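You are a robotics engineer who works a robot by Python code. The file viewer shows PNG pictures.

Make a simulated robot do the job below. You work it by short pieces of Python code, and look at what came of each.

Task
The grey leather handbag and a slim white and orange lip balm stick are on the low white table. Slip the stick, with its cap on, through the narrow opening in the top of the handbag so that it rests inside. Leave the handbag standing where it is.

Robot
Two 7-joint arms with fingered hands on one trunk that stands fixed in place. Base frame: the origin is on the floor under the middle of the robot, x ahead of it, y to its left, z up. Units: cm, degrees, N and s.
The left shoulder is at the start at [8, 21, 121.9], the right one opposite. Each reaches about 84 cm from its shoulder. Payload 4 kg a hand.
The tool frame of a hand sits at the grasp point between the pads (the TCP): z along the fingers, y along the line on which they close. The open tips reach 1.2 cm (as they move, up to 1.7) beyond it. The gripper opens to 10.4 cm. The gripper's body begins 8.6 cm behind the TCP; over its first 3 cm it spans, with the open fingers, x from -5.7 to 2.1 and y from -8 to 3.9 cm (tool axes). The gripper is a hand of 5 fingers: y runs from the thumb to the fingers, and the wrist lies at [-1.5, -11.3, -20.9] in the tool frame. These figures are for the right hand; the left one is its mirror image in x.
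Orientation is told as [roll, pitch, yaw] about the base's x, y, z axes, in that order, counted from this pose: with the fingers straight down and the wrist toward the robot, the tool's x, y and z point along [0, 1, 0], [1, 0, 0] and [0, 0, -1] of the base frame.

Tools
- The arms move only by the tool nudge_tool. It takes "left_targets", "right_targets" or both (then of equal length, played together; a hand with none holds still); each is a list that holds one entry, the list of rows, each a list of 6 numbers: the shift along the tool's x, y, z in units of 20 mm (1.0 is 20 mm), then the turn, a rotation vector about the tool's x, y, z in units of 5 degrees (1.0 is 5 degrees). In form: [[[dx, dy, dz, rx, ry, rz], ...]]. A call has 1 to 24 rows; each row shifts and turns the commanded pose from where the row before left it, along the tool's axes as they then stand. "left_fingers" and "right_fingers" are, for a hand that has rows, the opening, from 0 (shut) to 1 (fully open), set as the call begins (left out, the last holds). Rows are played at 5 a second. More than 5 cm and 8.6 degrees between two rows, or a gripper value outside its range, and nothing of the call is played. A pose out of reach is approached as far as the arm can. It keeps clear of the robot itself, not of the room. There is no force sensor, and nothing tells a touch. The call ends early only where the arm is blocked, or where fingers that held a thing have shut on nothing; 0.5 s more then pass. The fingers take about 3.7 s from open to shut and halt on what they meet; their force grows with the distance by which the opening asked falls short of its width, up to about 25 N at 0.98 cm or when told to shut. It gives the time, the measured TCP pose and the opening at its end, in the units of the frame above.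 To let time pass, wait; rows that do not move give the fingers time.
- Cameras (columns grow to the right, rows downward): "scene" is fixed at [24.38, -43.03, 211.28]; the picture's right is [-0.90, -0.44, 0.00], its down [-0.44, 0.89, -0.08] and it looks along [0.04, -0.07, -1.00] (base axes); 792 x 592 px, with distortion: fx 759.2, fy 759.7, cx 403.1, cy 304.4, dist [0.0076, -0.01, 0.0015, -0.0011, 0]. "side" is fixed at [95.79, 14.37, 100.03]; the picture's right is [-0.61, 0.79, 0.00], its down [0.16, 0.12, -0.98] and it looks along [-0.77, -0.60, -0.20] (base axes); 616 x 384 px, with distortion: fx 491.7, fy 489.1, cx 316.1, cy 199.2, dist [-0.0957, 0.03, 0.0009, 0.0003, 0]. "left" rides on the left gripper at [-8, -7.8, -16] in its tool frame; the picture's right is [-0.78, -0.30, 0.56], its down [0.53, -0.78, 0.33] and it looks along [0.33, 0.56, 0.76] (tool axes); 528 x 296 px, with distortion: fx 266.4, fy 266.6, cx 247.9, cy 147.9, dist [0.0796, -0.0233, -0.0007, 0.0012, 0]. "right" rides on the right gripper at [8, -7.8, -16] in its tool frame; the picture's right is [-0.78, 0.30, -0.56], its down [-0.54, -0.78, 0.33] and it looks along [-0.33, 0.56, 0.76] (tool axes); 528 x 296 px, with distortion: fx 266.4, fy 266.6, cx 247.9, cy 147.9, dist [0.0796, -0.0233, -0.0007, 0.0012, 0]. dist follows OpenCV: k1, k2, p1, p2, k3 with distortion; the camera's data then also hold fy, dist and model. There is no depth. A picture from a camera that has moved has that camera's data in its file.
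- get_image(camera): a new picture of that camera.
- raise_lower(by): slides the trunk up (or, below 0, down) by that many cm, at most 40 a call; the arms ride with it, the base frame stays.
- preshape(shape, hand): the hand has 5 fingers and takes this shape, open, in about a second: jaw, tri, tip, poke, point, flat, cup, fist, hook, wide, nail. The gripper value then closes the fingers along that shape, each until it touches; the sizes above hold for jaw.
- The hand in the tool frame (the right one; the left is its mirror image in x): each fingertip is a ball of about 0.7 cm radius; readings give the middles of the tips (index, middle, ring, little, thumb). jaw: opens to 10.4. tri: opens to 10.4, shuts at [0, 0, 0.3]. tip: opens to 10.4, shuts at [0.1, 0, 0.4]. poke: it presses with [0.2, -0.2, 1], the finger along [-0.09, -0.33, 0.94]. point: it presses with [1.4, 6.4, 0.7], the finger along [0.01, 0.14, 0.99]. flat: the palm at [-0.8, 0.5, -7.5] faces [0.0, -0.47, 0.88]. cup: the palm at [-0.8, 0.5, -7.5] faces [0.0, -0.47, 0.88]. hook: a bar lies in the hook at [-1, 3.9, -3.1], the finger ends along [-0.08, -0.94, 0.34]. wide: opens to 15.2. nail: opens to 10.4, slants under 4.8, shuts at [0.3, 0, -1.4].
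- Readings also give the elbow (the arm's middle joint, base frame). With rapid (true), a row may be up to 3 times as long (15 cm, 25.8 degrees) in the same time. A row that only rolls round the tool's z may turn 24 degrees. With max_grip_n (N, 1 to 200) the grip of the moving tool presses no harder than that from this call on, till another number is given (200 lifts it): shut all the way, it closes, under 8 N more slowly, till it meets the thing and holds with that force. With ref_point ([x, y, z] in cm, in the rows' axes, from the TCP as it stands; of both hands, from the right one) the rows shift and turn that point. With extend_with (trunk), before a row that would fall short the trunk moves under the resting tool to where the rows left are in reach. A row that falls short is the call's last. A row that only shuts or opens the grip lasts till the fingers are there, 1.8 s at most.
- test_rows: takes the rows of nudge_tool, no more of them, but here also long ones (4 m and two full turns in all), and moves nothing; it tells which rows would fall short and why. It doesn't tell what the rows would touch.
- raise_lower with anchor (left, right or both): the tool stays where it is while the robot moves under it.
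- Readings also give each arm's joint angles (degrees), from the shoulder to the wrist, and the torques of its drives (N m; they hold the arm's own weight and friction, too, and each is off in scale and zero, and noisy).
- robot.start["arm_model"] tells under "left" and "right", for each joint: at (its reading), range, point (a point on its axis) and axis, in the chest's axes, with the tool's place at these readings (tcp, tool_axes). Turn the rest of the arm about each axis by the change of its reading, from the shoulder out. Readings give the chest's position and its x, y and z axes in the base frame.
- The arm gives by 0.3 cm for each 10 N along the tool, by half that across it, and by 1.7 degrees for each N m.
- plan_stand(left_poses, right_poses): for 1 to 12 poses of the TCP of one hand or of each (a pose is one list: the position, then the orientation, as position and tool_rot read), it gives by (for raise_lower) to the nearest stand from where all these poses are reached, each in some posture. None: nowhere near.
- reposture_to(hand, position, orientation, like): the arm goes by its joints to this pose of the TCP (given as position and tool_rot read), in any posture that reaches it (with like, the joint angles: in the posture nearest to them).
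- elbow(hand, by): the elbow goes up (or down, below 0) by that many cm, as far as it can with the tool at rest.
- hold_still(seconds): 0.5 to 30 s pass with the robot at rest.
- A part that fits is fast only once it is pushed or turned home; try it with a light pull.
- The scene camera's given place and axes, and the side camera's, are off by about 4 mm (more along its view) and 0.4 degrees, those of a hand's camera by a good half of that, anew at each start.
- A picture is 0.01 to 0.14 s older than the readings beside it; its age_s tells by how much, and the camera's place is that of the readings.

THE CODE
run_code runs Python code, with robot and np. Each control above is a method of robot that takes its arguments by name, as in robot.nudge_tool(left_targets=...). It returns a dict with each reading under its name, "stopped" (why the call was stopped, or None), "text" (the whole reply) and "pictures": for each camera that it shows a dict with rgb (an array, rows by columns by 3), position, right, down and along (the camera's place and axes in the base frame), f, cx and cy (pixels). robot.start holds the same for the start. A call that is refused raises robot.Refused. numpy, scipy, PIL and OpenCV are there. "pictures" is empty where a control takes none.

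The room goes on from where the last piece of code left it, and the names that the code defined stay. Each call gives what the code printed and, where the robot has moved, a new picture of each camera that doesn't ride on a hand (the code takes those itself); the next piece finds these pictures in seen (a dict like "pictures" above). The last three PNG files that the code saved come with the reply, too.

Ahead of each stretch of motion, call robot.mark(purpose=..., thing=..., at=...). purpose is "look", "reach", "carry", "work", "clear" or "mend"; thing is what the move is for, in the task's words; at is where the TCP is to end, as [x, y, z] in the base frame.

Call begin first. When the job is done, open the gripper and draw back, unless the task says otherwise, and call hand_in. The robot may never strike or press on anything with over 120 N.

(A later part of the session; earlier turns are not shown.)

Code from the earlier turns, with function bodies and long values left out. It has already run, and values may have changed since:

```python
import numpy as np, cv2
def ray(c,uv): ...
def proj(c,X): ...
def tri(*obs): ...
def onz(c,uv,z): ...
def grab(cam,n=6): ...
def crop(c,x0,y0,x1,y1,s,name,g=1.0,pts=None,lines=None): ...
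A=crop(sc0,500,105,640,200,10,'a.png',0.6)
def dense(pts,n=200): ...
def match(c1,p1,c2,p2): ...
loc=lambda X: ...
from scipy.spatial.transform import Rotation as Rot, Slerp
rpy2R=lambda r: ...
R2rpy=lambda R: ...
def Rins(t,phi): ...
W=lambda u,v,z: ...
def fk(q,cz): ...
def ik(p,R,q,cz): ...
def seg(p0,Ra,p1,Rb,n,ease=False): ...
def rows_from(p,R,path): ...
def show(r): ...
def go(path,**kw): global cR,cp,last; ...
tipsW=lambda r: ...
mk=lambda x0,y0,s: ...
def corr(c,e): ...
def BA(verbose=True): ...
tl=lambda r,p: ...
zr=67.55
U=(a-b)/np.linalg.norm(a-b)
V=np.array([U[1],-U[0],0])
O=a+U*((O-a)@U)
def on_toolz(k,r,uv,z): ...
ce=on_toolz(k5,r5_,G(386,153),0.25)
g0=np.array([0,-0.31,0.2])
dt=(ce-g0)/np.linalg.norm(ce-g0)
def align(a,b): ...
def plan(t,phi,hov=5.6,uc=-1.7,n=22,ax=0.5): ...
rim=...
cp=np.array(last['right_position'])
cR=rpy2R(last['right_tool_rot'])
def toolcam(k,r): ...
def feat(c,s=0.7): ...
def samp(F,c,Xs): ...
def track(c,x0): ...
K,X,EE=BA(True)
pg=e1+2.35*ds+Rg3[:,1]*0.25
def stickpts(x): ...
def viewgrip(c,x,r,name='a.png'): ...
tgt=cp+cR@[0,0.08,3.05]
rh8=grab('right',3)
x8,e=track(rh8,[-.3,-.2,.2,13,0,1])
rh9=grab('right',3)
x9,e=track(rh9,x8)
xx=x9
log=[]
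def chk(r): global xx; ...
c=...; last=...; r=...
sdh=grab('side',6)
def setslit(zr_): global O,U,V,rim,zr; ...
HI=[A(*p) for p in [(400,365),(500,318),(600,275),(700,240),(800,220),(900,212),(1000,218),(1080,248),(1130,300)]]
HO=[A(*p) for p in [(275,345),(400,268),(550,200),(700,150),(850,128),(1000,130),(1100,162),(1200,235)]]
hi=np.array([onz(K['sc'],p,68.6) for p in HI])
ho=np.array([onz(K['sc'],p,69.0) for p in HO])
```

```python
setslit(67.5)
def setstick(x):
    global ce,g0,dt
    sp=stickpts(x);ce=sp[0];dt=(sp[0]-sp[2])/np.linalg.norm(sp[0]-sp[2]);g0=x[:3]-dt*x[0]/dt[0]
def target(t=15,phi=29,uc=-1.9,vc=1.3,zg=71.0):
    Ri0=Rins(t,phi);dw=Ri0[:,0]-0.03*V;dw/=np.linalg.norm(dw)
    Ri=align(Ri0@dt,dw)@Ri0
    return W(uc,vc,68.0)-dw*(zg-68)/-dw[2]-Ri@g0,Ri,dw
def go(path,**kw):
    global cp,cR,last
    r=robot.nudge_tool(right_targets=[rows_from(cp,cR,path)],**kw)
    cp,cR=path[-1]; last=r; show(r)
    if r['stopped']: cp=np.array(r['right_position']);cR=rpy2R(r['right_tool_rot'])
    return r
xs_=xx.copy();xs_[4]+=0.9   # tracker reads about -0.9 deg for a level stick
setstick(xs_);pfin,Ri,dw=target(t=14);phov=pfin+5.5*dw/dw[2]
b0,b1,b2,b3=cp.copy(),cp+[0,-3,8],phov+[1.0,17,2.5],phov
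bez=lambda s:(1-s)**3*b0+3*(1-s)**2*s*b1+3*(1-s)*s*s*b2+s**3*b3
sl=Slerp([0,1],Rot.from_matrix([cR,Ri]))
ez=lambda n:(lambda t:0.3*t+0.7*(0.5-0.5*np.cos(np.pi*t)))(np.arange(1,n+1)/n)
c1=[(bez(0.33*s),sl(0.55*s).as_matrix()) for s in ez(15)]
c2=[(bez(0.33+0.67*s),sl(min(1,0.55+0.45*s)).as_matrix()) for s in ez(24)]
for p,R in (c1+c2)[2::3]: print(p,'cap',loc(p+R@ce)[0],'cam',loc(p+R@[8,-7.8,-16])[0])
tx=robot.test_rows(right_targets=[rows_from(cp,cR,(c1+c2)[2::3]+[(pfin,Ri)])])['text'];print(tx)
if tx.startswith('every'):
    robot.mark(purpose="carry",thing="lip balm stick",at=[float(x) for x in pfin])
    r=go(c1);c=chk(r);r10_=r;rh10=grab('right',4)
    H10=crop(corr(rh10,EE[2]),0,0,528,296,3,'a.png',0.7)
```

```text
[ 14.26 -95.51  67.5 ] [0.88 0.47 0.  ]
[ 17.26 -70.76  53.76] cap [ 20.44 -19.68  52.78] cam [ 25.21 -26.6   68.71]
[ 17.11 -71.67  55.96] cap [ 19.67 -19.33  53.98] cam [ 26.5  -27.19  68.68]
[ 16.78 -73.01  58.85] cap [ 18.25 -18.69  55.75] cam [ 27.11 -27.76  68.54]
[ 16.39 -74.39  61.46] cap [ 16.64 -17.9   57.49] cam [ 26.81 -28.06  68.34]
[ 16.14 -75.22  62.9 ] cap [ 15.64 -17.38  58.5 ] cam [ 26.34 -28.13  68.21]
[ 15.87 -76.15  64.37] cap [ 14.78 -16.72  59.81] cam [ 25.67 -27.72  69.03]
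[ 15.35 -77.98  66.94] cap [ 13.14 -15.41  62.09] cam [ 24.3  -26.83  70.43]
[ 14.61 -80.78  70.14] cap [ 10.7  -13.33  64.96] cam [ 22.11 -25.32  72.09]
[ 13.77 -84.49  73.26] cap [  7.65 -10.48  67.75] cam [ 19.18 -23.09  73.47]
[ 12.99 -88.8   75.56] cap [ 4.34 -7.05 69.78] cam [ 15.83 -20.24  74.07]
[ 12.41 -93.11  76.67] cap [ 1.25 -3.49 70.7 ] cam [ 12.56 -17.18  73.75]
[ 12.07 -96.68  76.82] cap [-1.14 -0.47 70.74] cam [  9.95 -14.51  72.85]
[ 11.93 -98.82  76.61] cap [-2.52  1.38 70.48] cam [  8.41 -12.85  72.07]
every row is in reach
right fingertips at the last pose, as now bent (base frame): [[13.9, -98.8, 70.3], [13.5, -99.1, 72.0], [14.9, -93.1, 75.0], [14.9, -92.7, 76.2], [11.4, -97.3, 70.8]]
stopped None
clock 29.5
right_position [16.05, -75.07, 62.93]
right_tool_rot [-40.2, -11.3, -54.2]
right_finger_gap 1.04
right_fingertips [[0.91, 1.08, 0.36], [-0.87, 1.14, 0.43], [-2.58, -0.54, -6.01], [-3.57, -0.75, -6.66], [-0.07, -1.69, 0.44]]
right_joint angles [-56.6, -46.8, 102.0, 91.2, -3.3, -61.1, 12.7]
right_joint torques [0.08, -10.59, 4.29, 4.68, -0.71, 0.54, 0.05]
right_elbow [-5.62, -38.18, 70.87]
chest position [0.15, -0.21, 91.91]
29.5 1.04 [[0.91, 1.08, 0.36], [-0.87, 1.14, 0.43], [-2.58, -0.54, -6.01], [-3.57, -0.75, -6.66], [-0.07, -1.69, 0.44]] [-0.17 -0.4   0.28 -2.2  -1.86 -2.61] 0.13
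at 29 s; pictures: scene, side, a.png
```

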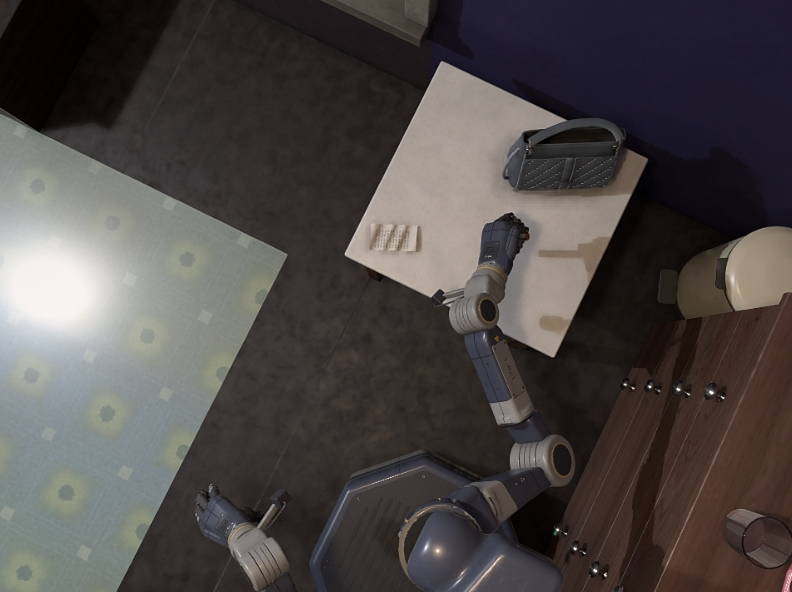

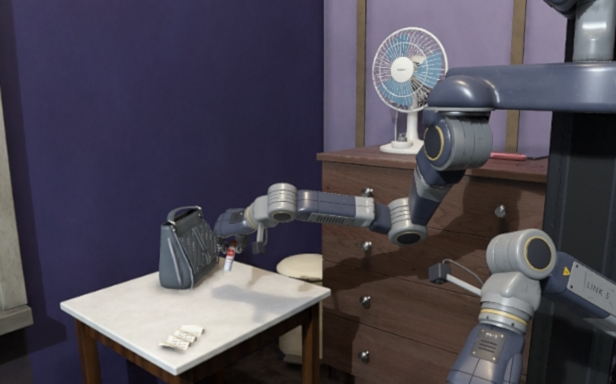

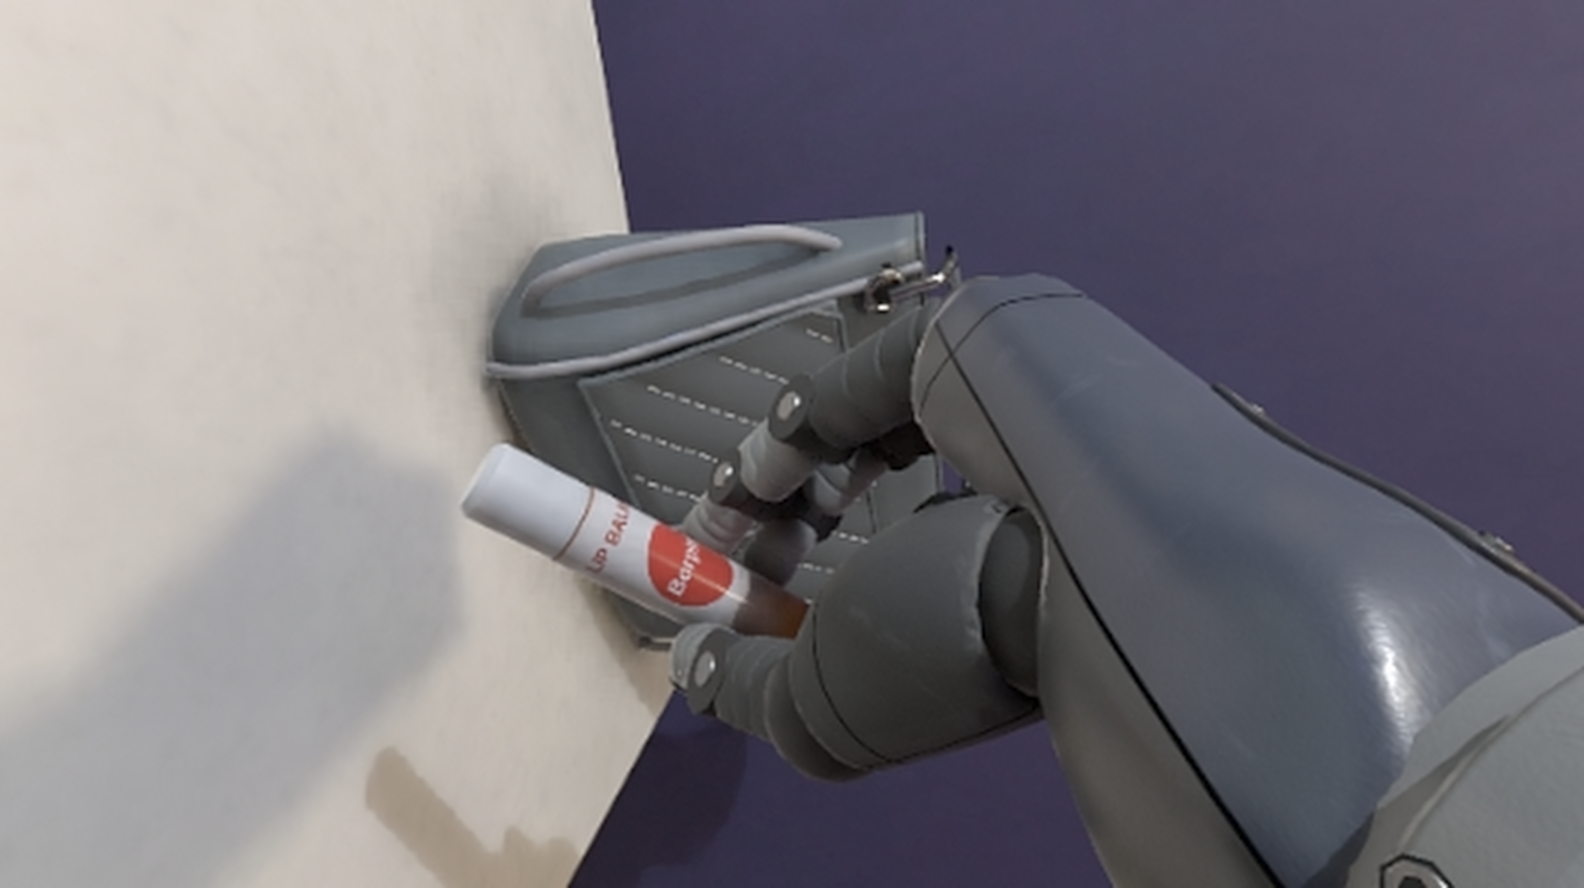

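```python
robot.mark(purpose="carry",thing="lip balm stick",at=[float(x) for x in pfin])
r=go(c2);c=chk(r);r11_=r;print(cp,R2rpy(cR))
rh11=grab('right',5); sd11=grab('side',8); sc11=grab('scene',5)
Rm=rpy2R(r['right_tool_rot']);pm=np.array(r['right_position'])
print('cap',loc(pm+Rm@ce),'grip',loc(pm+Rm@g0))
H11=crop(corr(rh11,EE[2]),0,0,300,296,4,'a.png',0.6,pts=[X['ring1'],X['ring2'],pm+Rm@ce],lines=[(rim,(255,0,0))])
SD11=crop(corr(sd11,EE[1]),150,165,225,240,14,'b.png',0.7,pts=[X['ring1'],X['ring2'],pm+Rm@ce])
SC11=crop(corr(sc11,EE[0]),500,85,640,200,8,'c.png',0.7,pts=[X['ring1'],X['ring2'],pm+Rm@ce,pm+Rm@(ce-8.5*dt)])
```

```text
stopped None
clock 34.7
right_position [12.0, -98.73, 76.55]
right_tool_rot [-74.9, -7.5, -33.7]
right_finger_gap 1.04
right_fingertips [[0.91, 1.08, 0.36], [-0.87, 1.14, 0.43], [-2.58, -0.54, -6.01], [-3.57, -0.75, -6.66], [-0.07, -1.69, 0.44]]
right_joint angles [-80.9, -66.4, 132.9, 38.0, -5.8, -16.7, -26.4]
right_joint torques [-0.08, -16.79, 2.53, 5.46, -0.3, 0.83, 0.14]
right_elbow [2.18, -47.55, 78.57]
chest position [0.06, -0.18, 91.87]
34.7 1.04 [[0.91, 1.08, 0.36], [-0.87, 1.14, 0.43], [-2.58, -0.54, -6.01], [-3.57, -0.75, -6.66], [-0.07, -1.69, 0.44]] [-0.21 -0.38  0.32 -2.01 -2.65 -2.24] 0.108
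[ 11.93 -98.82  76.61] [-74.99  -7.26 -33.8 ]
cap [[-2.39  1.35 70.42]] grip [[-3.91  1.52 76.43]]
at 35 s; pictures: scene, side, a.png, b.png, c.png
```

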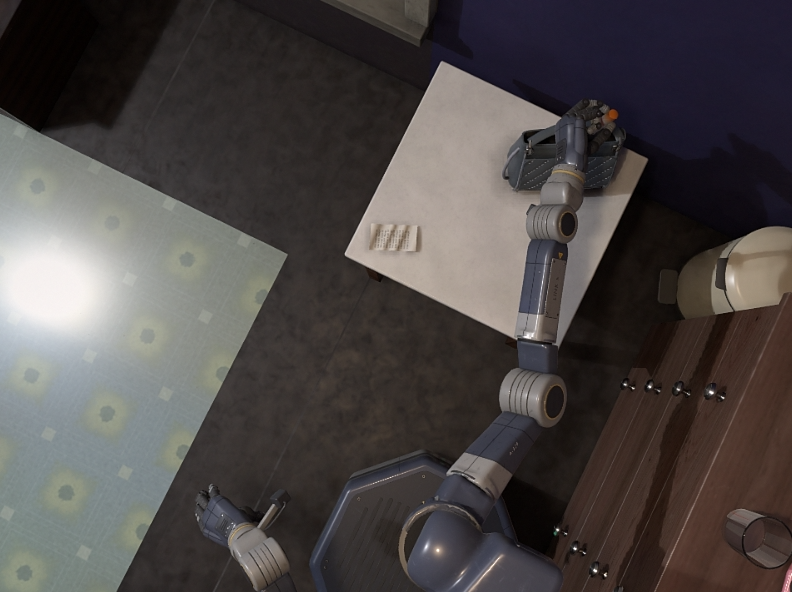

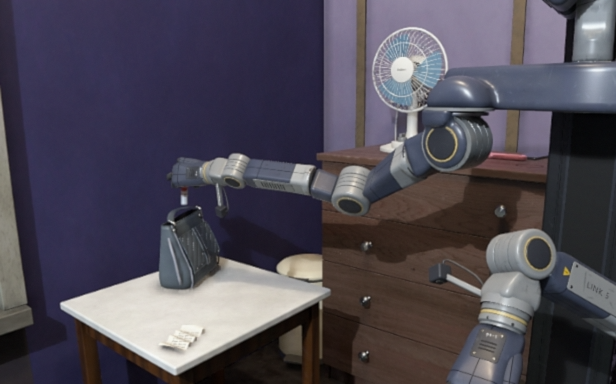

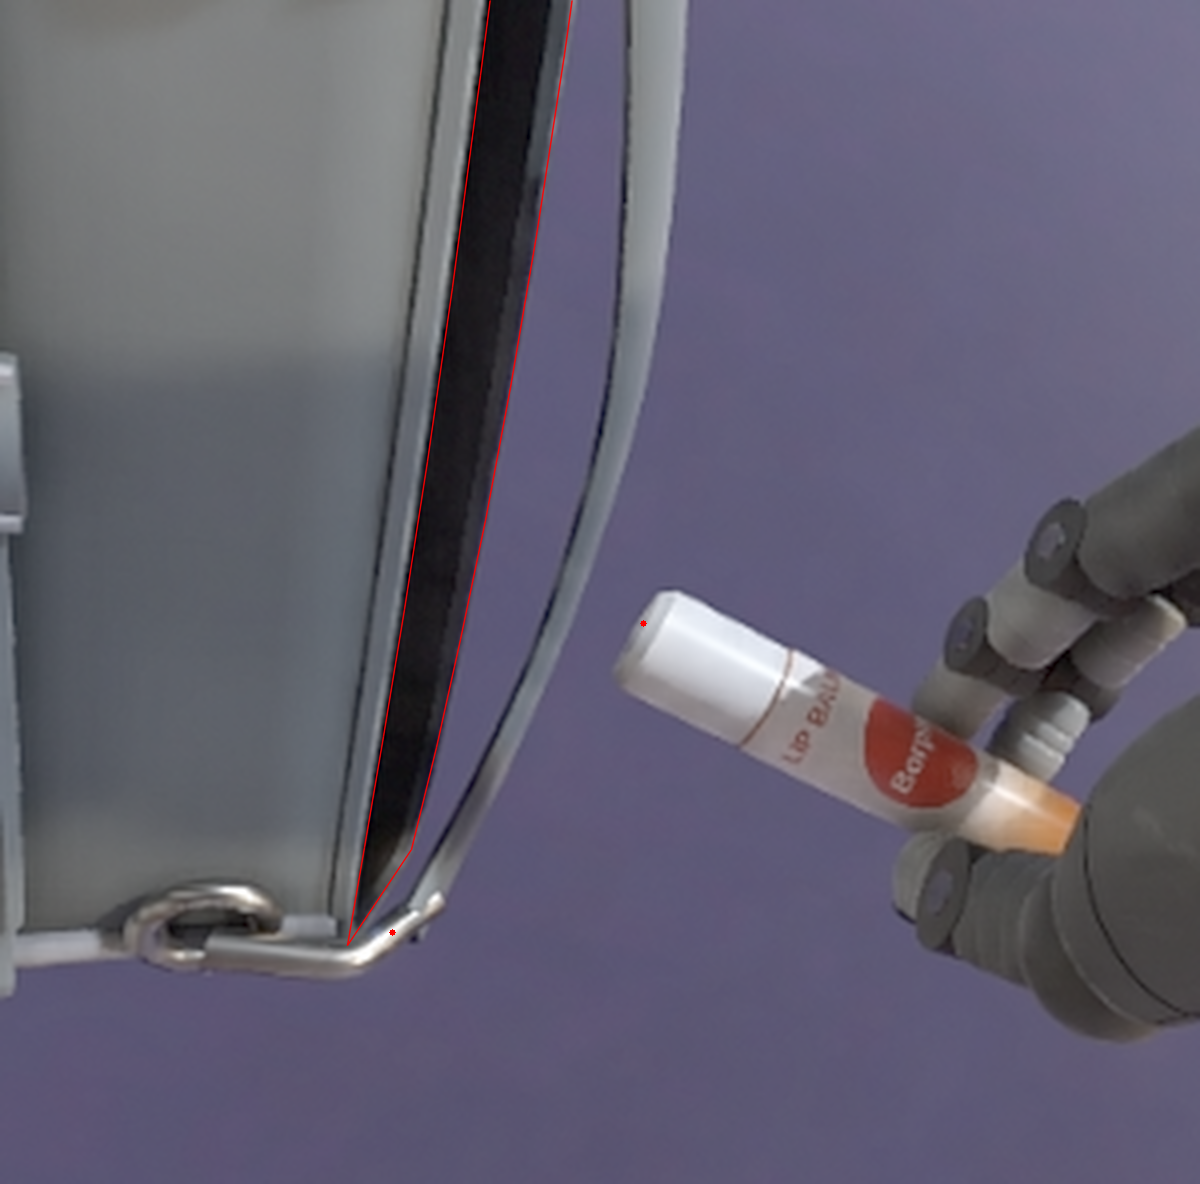

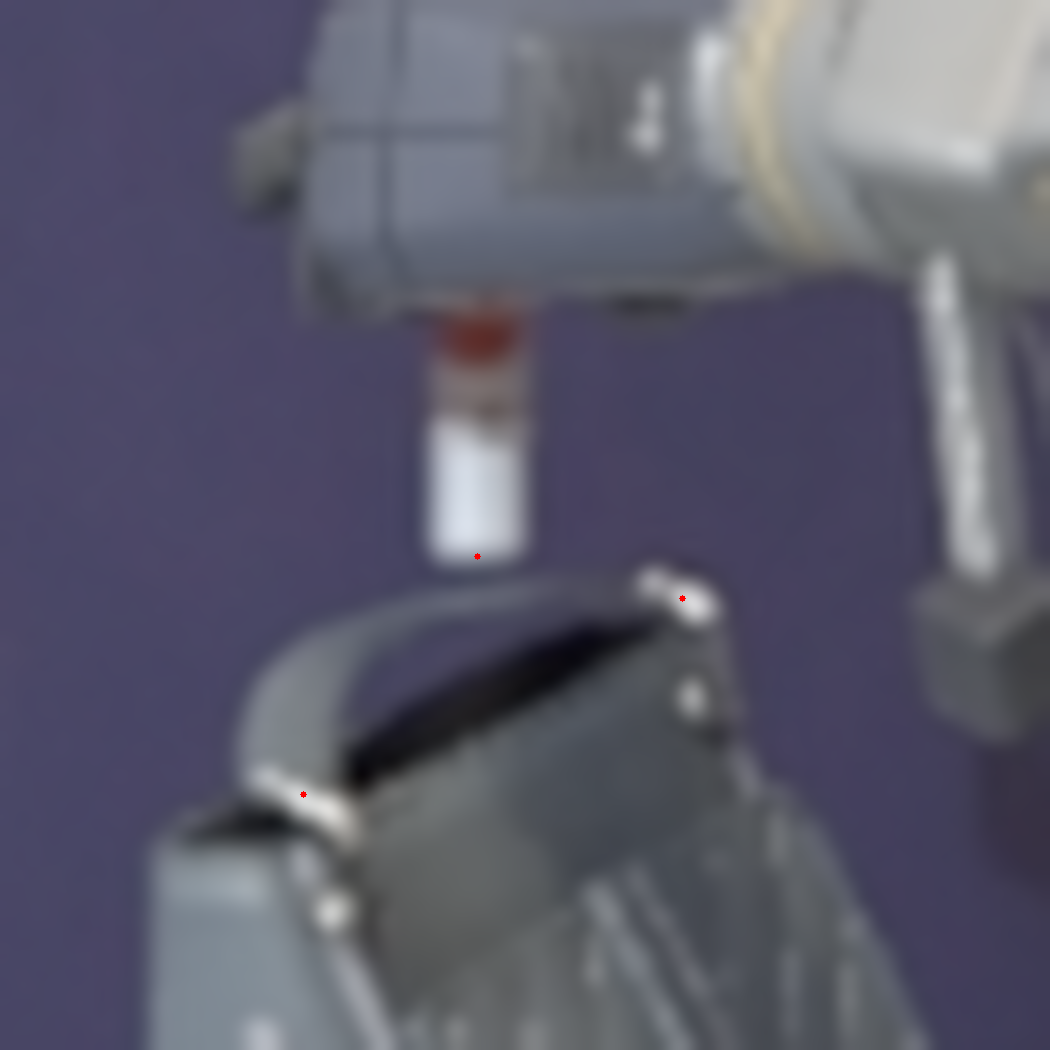

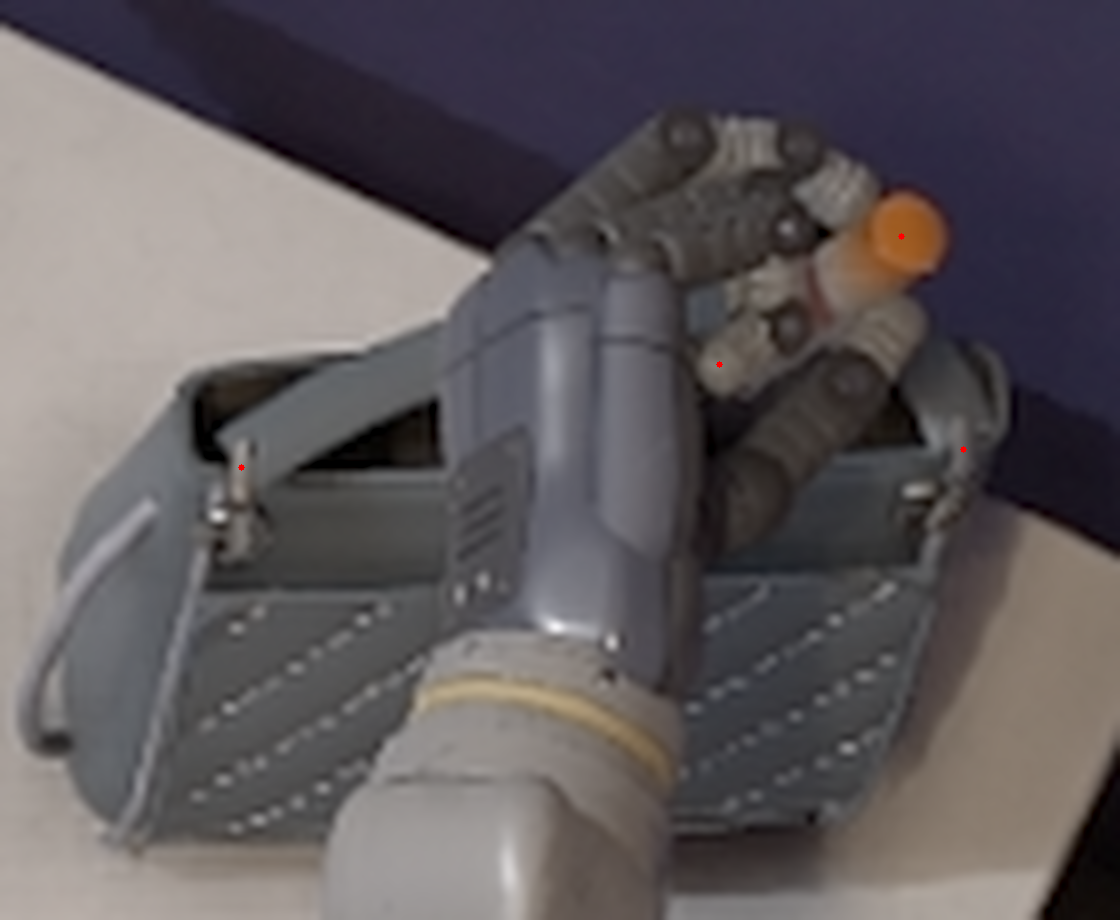

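```python
k11=corr(rh11,EE[2]);ks=corr(sd11,EE[1]);kc=corr(sc11,EE[0])
t1=tri((k11,H11(641,633)),(ks,SD11(476,557)));print('cap end',loc(t1[0]),t1[1])
t2=tri((k11,H11(767,698)),(ks,SD11(478,445)));print('cap line',loc(t2[0]),t2[1])
print('orange',loc(onz(kc,SC11(909,232),t1[0][2]+8.5*0.97)))
hh=match(kc,HO[2:7],k11,[H11(*p) for p in [(688,5),(672,230),(640,410),(600,535),(550,675),(500,790),(447,890)]]);print(loc(hh))
hh=match(kc,HI[2:8],k11,[H11(*p) for p in [(624,5),(620,230),(600,410),(570,535),(525,675),(475,785),(425,880)]]);print(loc(hh))
print(Rm[2],loc(pfin+Ri@ce),loc(pfin+Ri@g0),loc(pfin+Ri@[.91,1.08,.36]),loc(pfin+Ri@[.9,2.1,.4]))
```

```text
cap end [[-2.69  1.5  70.37]] [0.04, 0.04]
cap line [[-3.21  1.55 72.58]] [0.04, 0.04]
orange [[-4.68  1.68 78.62]]
[[ 3.86  3.09 69.04]
 [ 0.96  3.93 69.14]
 [-1.97  4.28 69.02]
 [-4.85  4.22 68.84]
 [-6.79  3.52 68.75]]
[[ 2.93  1.65 68.84]
 [ 1.01  2.26 68.87]
 [-0.93  2.59 68.85]
 [-2.89  2.69 68.78]
 [-4.81  2.54 68.68]
 [-6.36  1.91 68.56]]
[-0.96  0.13 -0.26] [[-1.15  1.21 64.98]] [[-2.65  1.39 71.  ]] [[-1.79  2.76 70.29]] [[-1.35  3.67 70.41]]
at 35 s; pictures: none, as the robot has not moved
```

```python
pf=pfin-0.12*V+0.15*U
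robot.mark(purpose="carry",thing="lip balm stick",at=[float(x) for x in pf])
p0=cp.copy();lat=pf-pfin
path=[(p0+(pfin-p0)*s+lat*min(1,s*5),Ri) for s in ez(10)]
r=go(path);c=chk(r);r12_=r
rh12=grab('right',4); sd12=grab('side',6); sc12=grab('scene',4)
Rm=rpy2R(r['right_tool_rot']);pm=np.array(r['right_position'])
print('cap',loc(pm+Rm@ce),'grip',loc(pm+Rm@g0))
_=crop(corr(rh12,EE[2]),40,0,380,296,4,'a.png',0.6,pts=[X['ring1'],X['ring2'],pm+Rm@ce],lines=[(rim,(255,0,0))])
_=crop(corr(sd12,EE[1]),150,165,240,250,12,'b.png',0.7,pts=[X['ring1'],X['ring2']])
_=crop(corr(sc12,EE[0]),500,85,640,200,8,'c.png',0.7,pts=[X['ring1'],X['ring2'],pm+Rm@(ce-8.5*dt)])
```

```text
stopped None
clock 37.5
right_position [12.82, -97.82, 71.03]
right_tool_rot [-74.9, -7.5, -33.7]
right_finger_gap 1.04
right_fingertips [[0.91, 1.08, 0.36], [-0.87, 1.14, 0.43], [-2.58, -0.54, -6.01], [-3.57, -0.75, -6.66], [-0.07, -1.69, 0.44]]
right_joint angles [-82.4, -61.5, 132.0, 35.9, -28.5, -13.8, -4.4]
right_joint torques [-0.29, -16.52, 2.23, 5.46, -0.13, 0.48, 0.06]
right_elbow [2.78, -46.22, 76.38]
chest position [0.16, -0.18, 91.99]
37.5 1.04 [[0.91, 1.08, 0.36], [-0.87, 1.14, 0.43], [-2.58, -0.54, -6.01], [-3.57, -0.75, -6.66], [-0.07, -1.69, 0.44]] [ -0.76  -0.81   1.    37.59 -14.49  12.16] 0.112
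cap [[-1.24  0.93 64.9 ]] grip [[-2.76  1.1  70.91]]
at 38 s; pictures: scene, side, a.png, b.png, c.png
```

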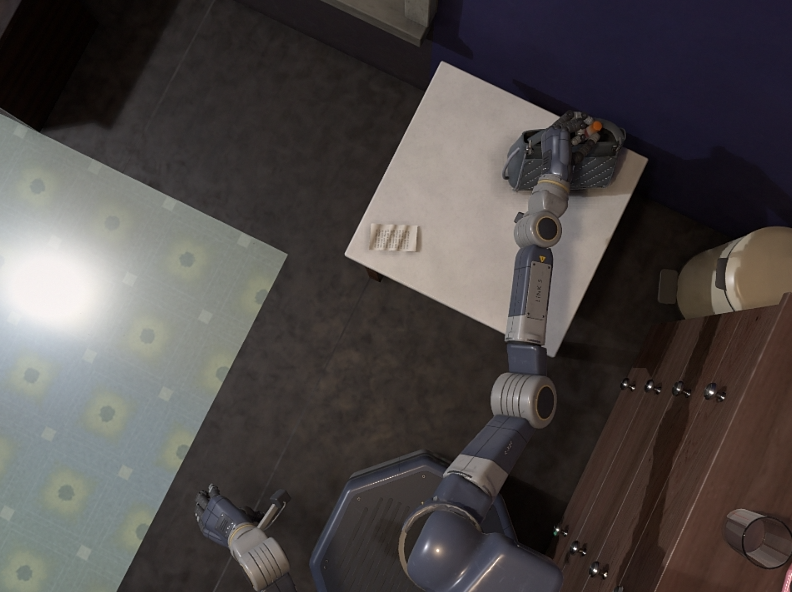

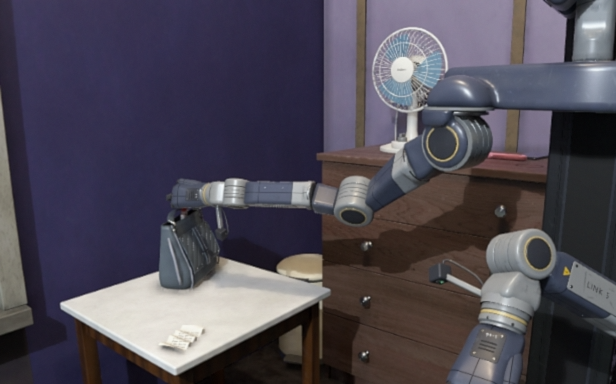

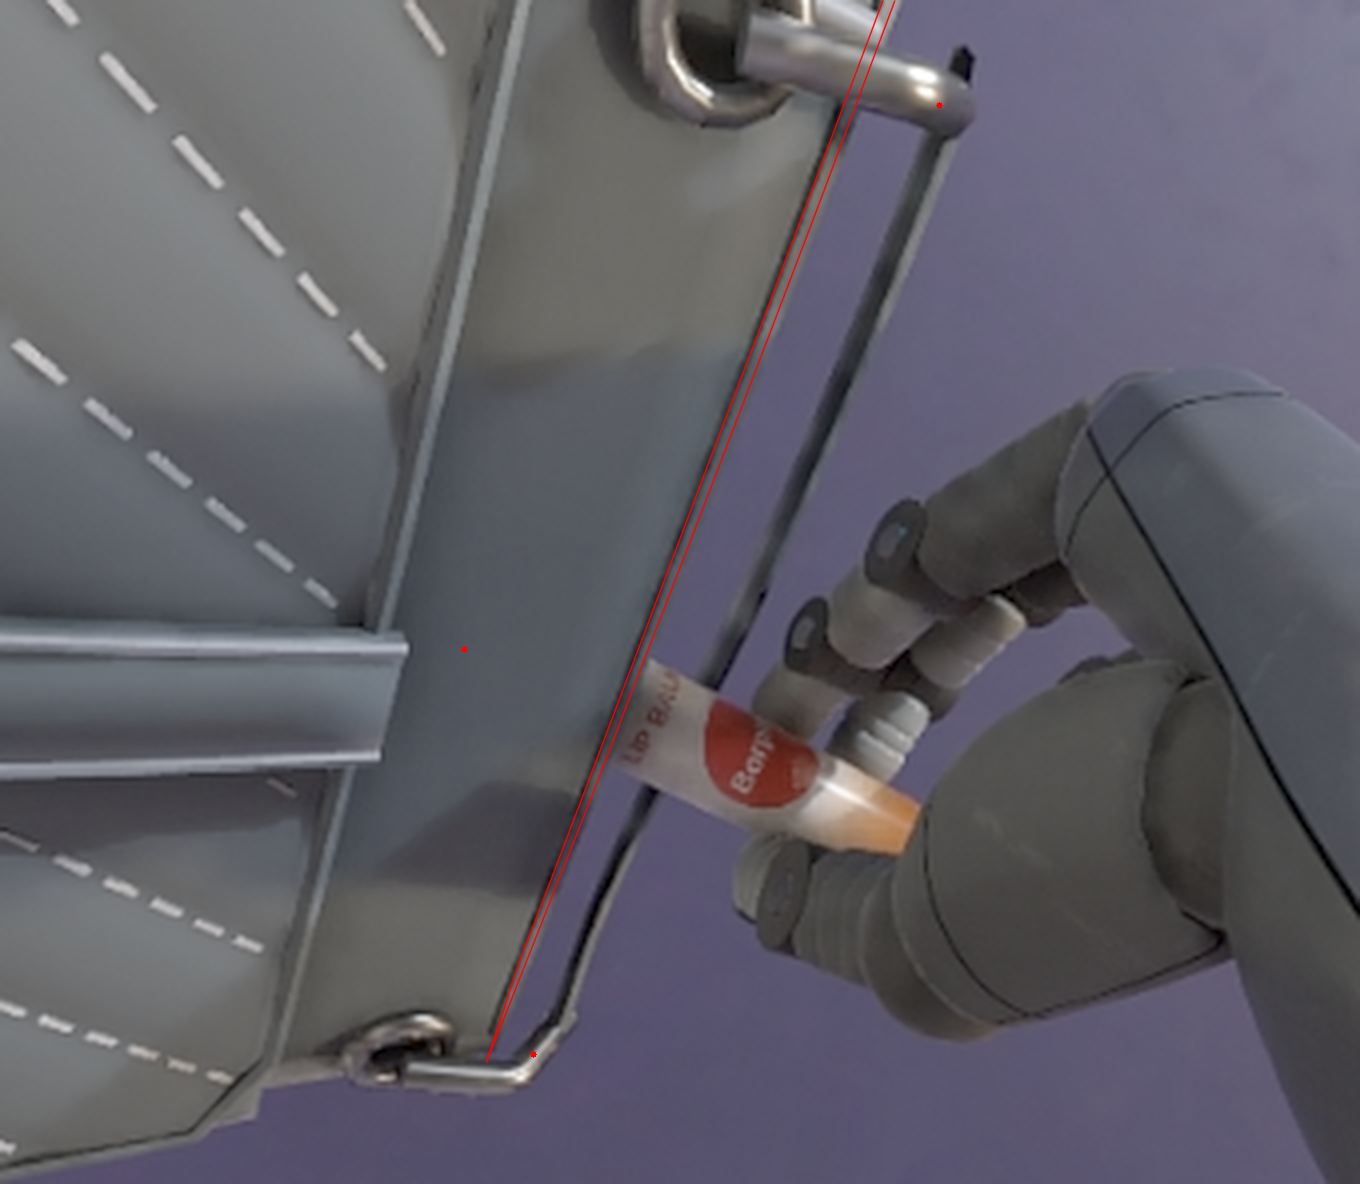

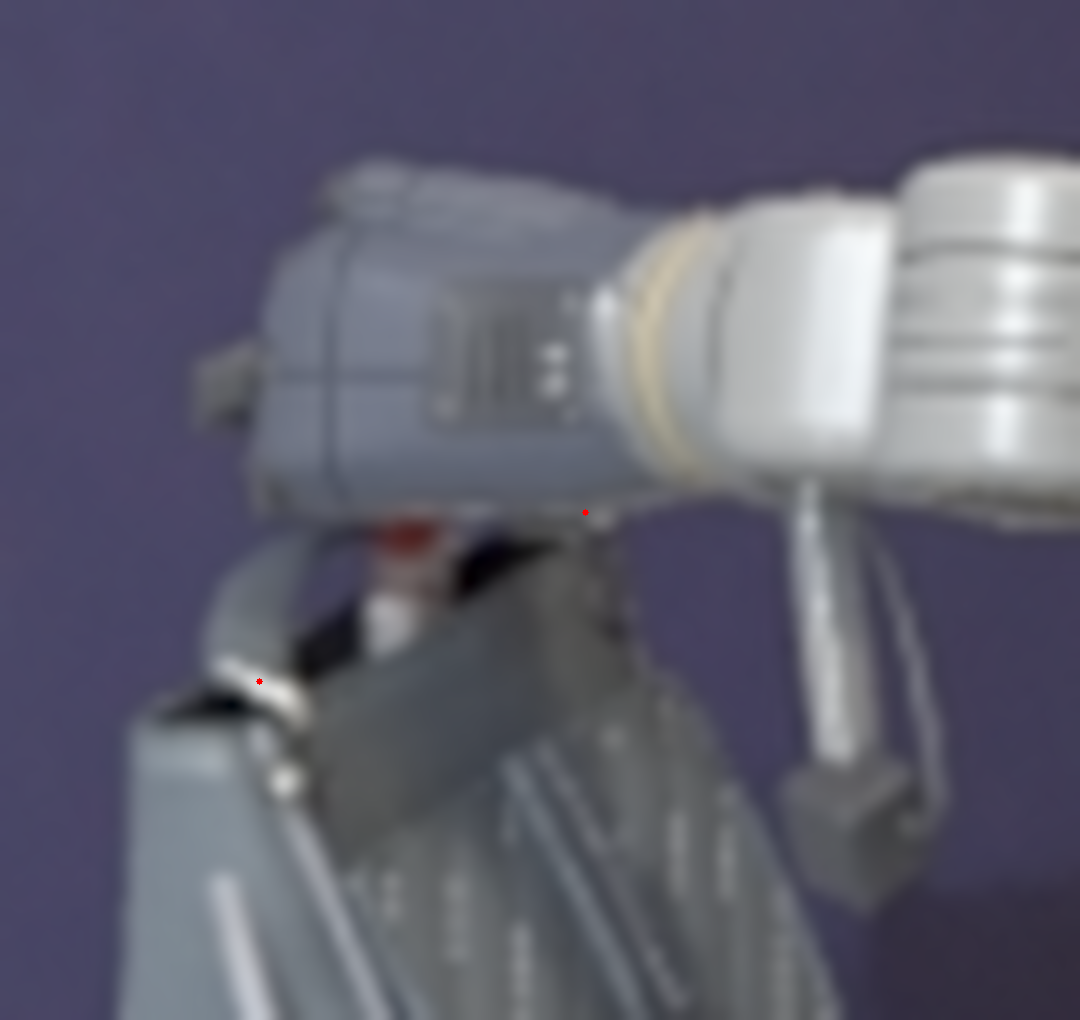

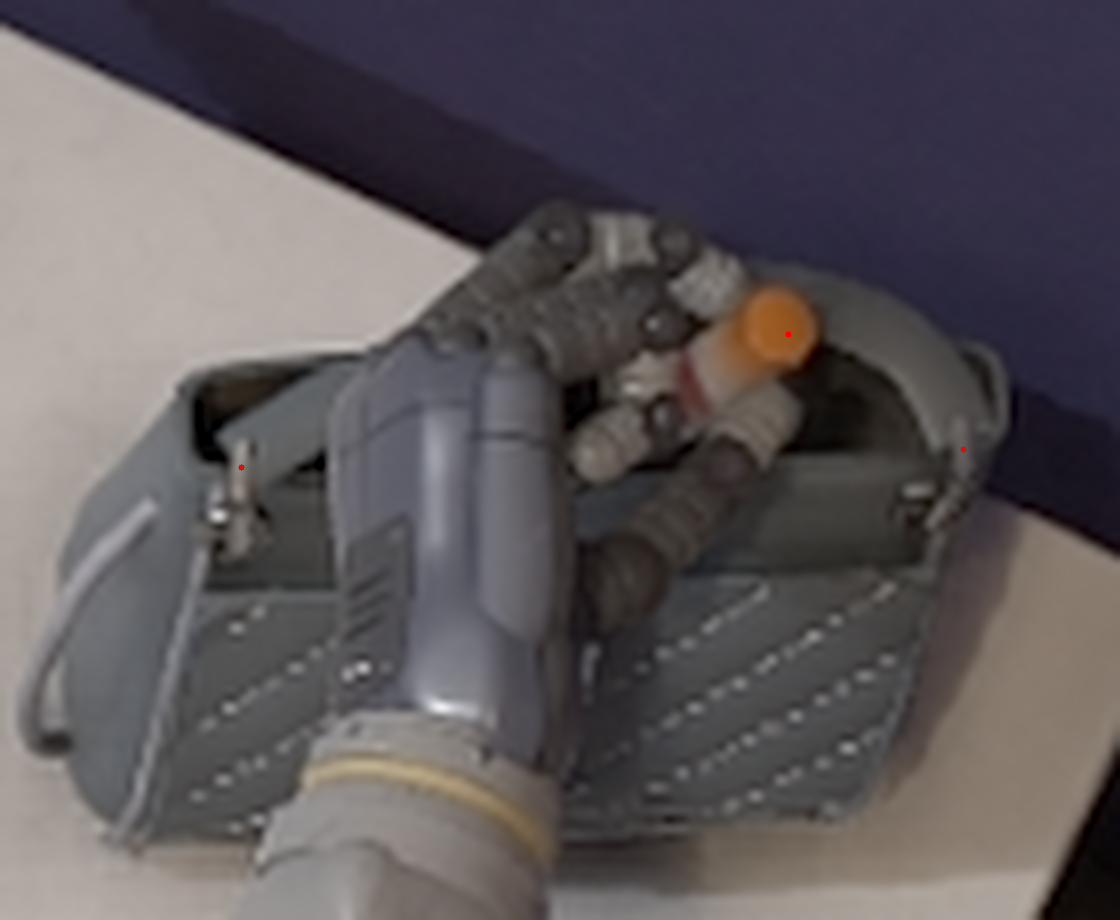

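```python
robot.mark(purpose="clear",thing="lip balm stick",at=[float(x) for x in cp])
r=go([(cp,cR)],right_fingers=0.32)
rh13=grab('right',3); sc13=grab('scene',4)
_=crop(rh13,40,0,380,296,3,'a.png',0.6)
_=crop(corr(sc13,EE[0]),500,85,640,200,8,'c.png',0.6,pts=[X['ring1'],X['ring2']])
```

```text
stopped None
clock 39.1
right_position [12.84, -97.81, 71.03]
right_tool_rot [-74.9, -7.5, -33.7]
right_finger_gap 3.36
right_fingertips [[0.84, 2.32, 0.35], [-0.93, 2.39, 0.39], [-2.53, -0.67, -5.59], [-3.53, -0.78, -6.17], [0.01, -2.52, 0.3]]
right_joint angles [-82.4, -61.5, 132.0, 35.9, -28.5, -13.8, -4.4]
right_joint torques [-0.32, -16.71, 2.44, 5.22, -0.19, 0.43, 0.09]
right_elbow [2.78, -46.22, 76.38]
chest position [0.16, -0.17, 91.99]
at 40 s; pictures: scene, side, a.png, c.png
```

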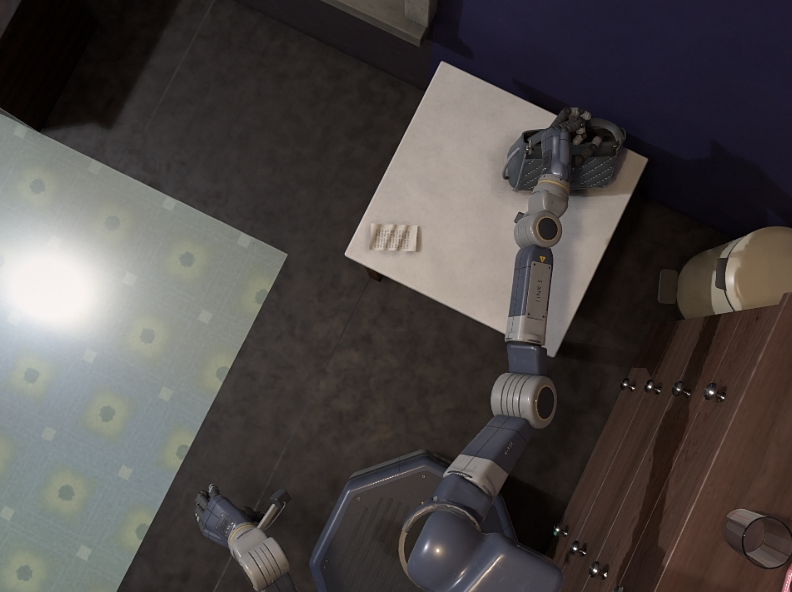

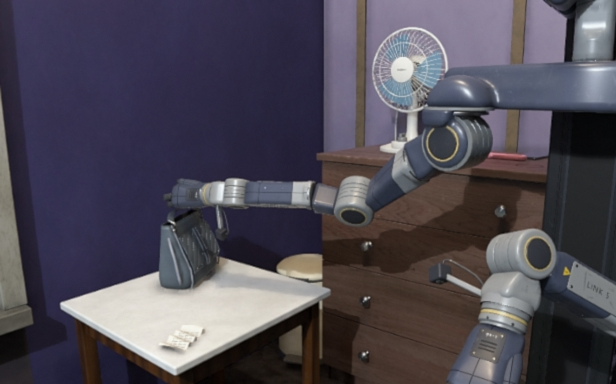

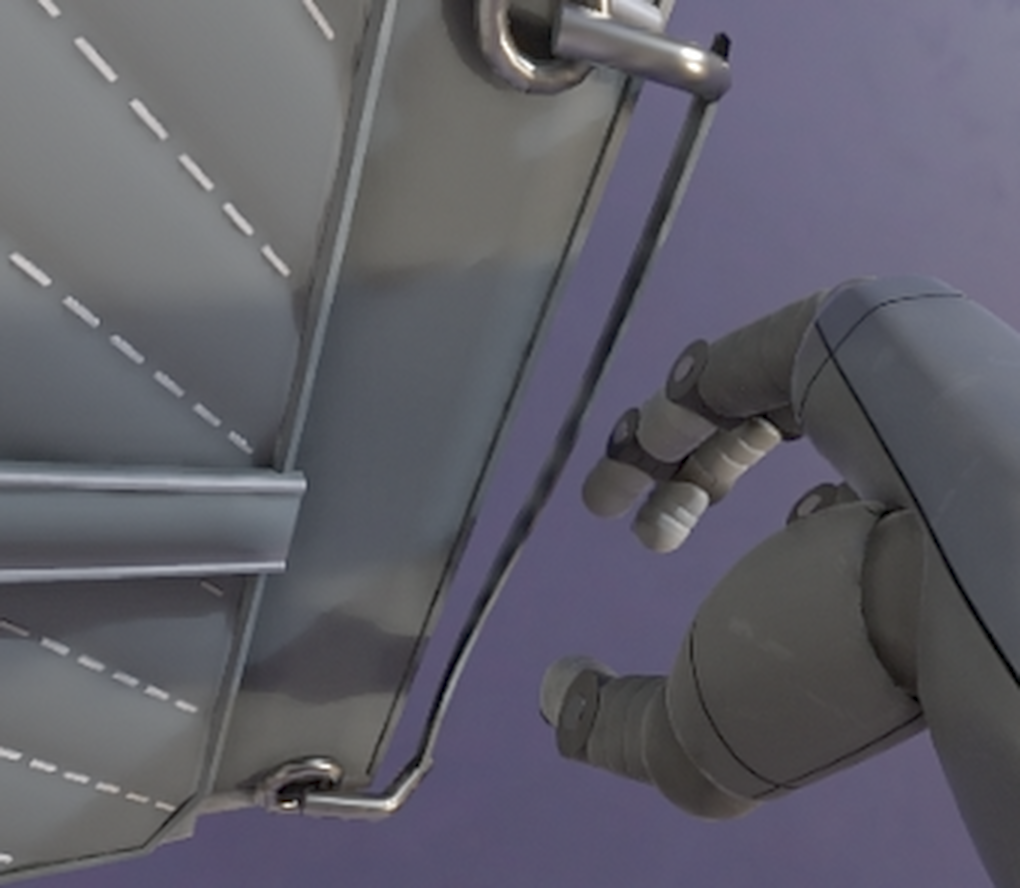

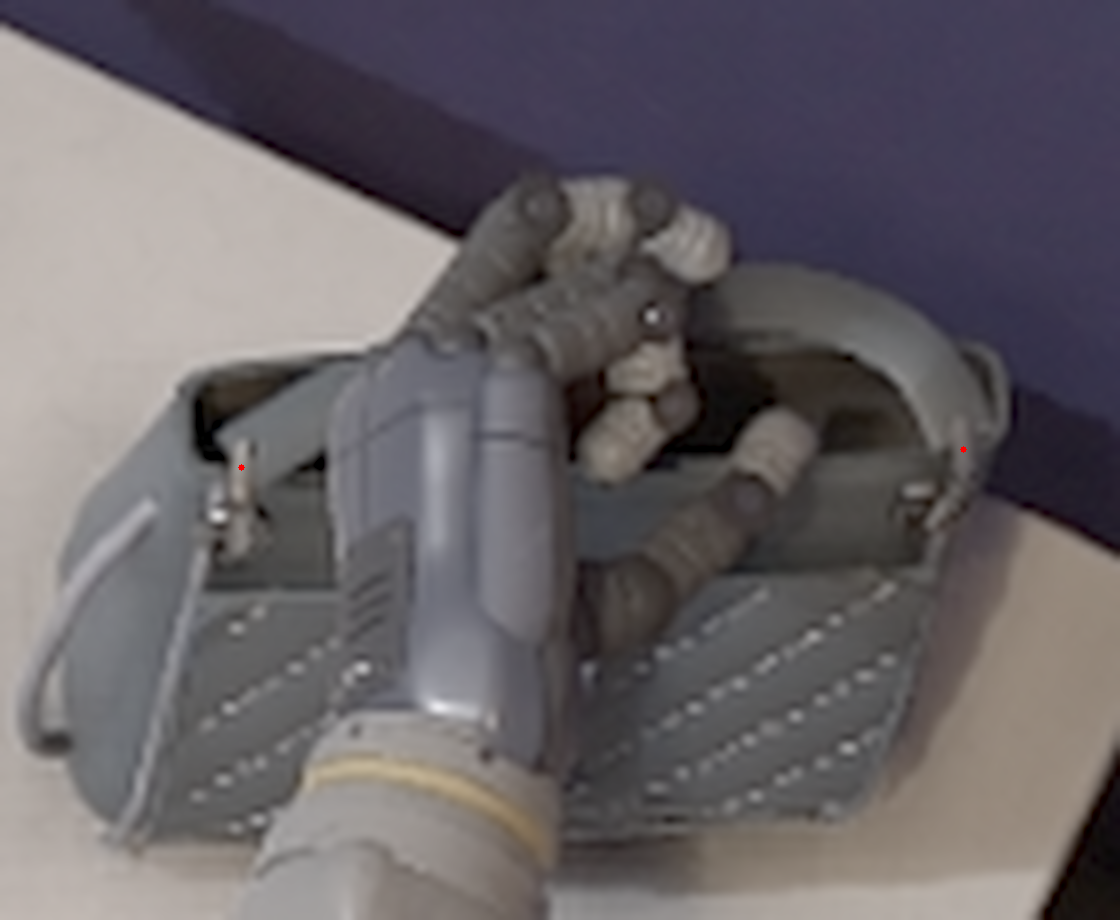

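```python
pend=np.array([16.,-76.,72.]);Rend=rpy2R([-48,-10,-50])
b0,b1,b2,b3=cp.copy(),cp+[0,1.5,6],pend+[-1,-9,3],pend
sl=Slerp([0,1],Rot.from_matrix([cR,Rend]))
back=[(bez(s),sl(min(1,s)**1.5).as_matrix()) for s in ez(14)]
tx=robot.test_rows(right_targets=[rows_from(cp,cR,back)])['text'];print(tx)
if tx.startswith('every'):
    robot.mark(purpose="clear",thing="handbag",at=[float(x) for x in pend])
    r=go(back,right_fingers=1.0)
    rh14=grab('right',3); sc14=grab('scene',6)
    _=crop(rh14,0,0,528,296,2,'a.png',0.7)
    _=crop(corr(sc14,EE[0]),480,85,660,210,6,'c.png',0.6,pts=[X['ring1'],X['ring2'],X['pipe'],X['st1']])
```

```text
every row is in reach
right fingertips at the last pose, as now bent (base frame): [[17.8, -77.7, 71.6], [16.8, -78.3, 72.8], [16.8, -73.1, 77.4], [16.4, -73.0, 78.6], [14.3, -74.2, 71.4]]
stopped None
clock 44.5
right_position [15.96, -76.03, 72.09]
right_tool_rot [-47.9, -10.1, -50.4]
right_finger_gap 9.81
right_fingertips [[0.87, 5.89, 0.3], [-0.76, 5.93, 0.41], [-2.53, -0.67, -5.59], [-3.53, -0.78, -6.17], [0.01, -5.82, 0.11]]
right_joint angles [-67.2, -45.0, 123.4, 96.4, -3.9, -69.9, -9.3]
right_joint torques [-0.58, -11.27, 3.38, 4.23, -0.75, 0.88, 0.13]
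right_elbow [-1.43, -39.01, 69.65]
chest position [0.12, -0.25, 91.89]
at 45 s; pictures: scene, side, a.png, c.png
```

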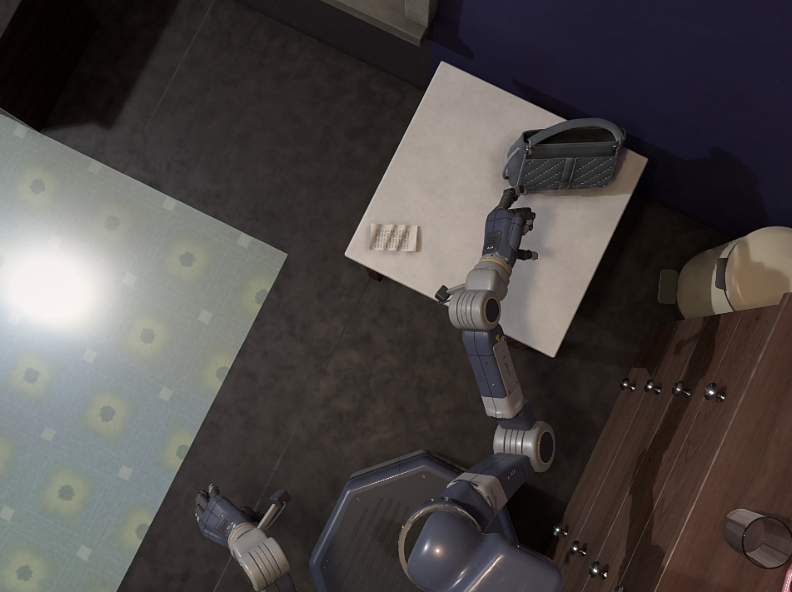

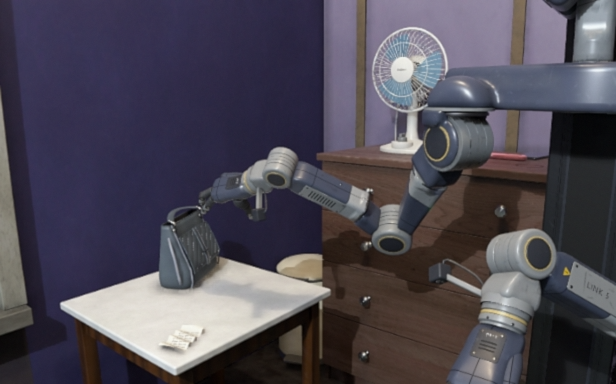

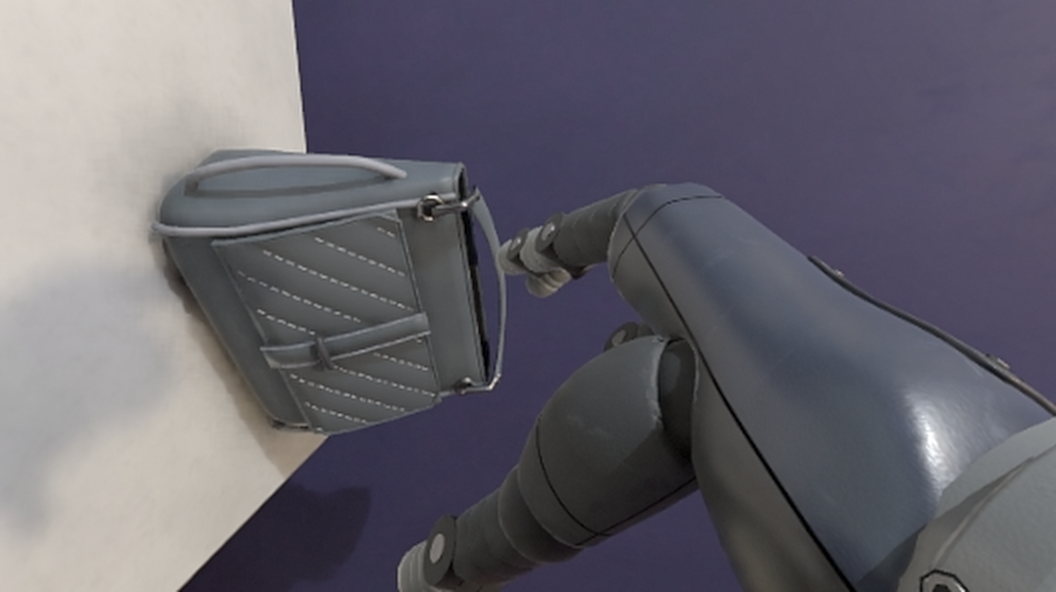

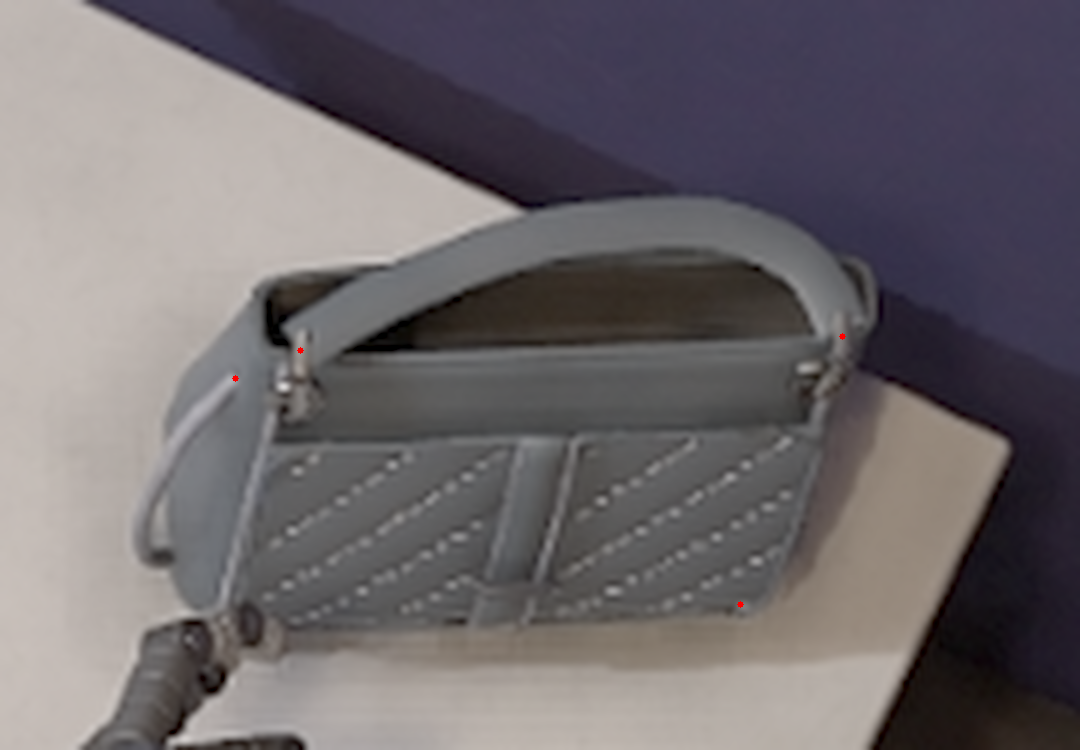

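Request:
hand_in()

```text
Handed in.
```

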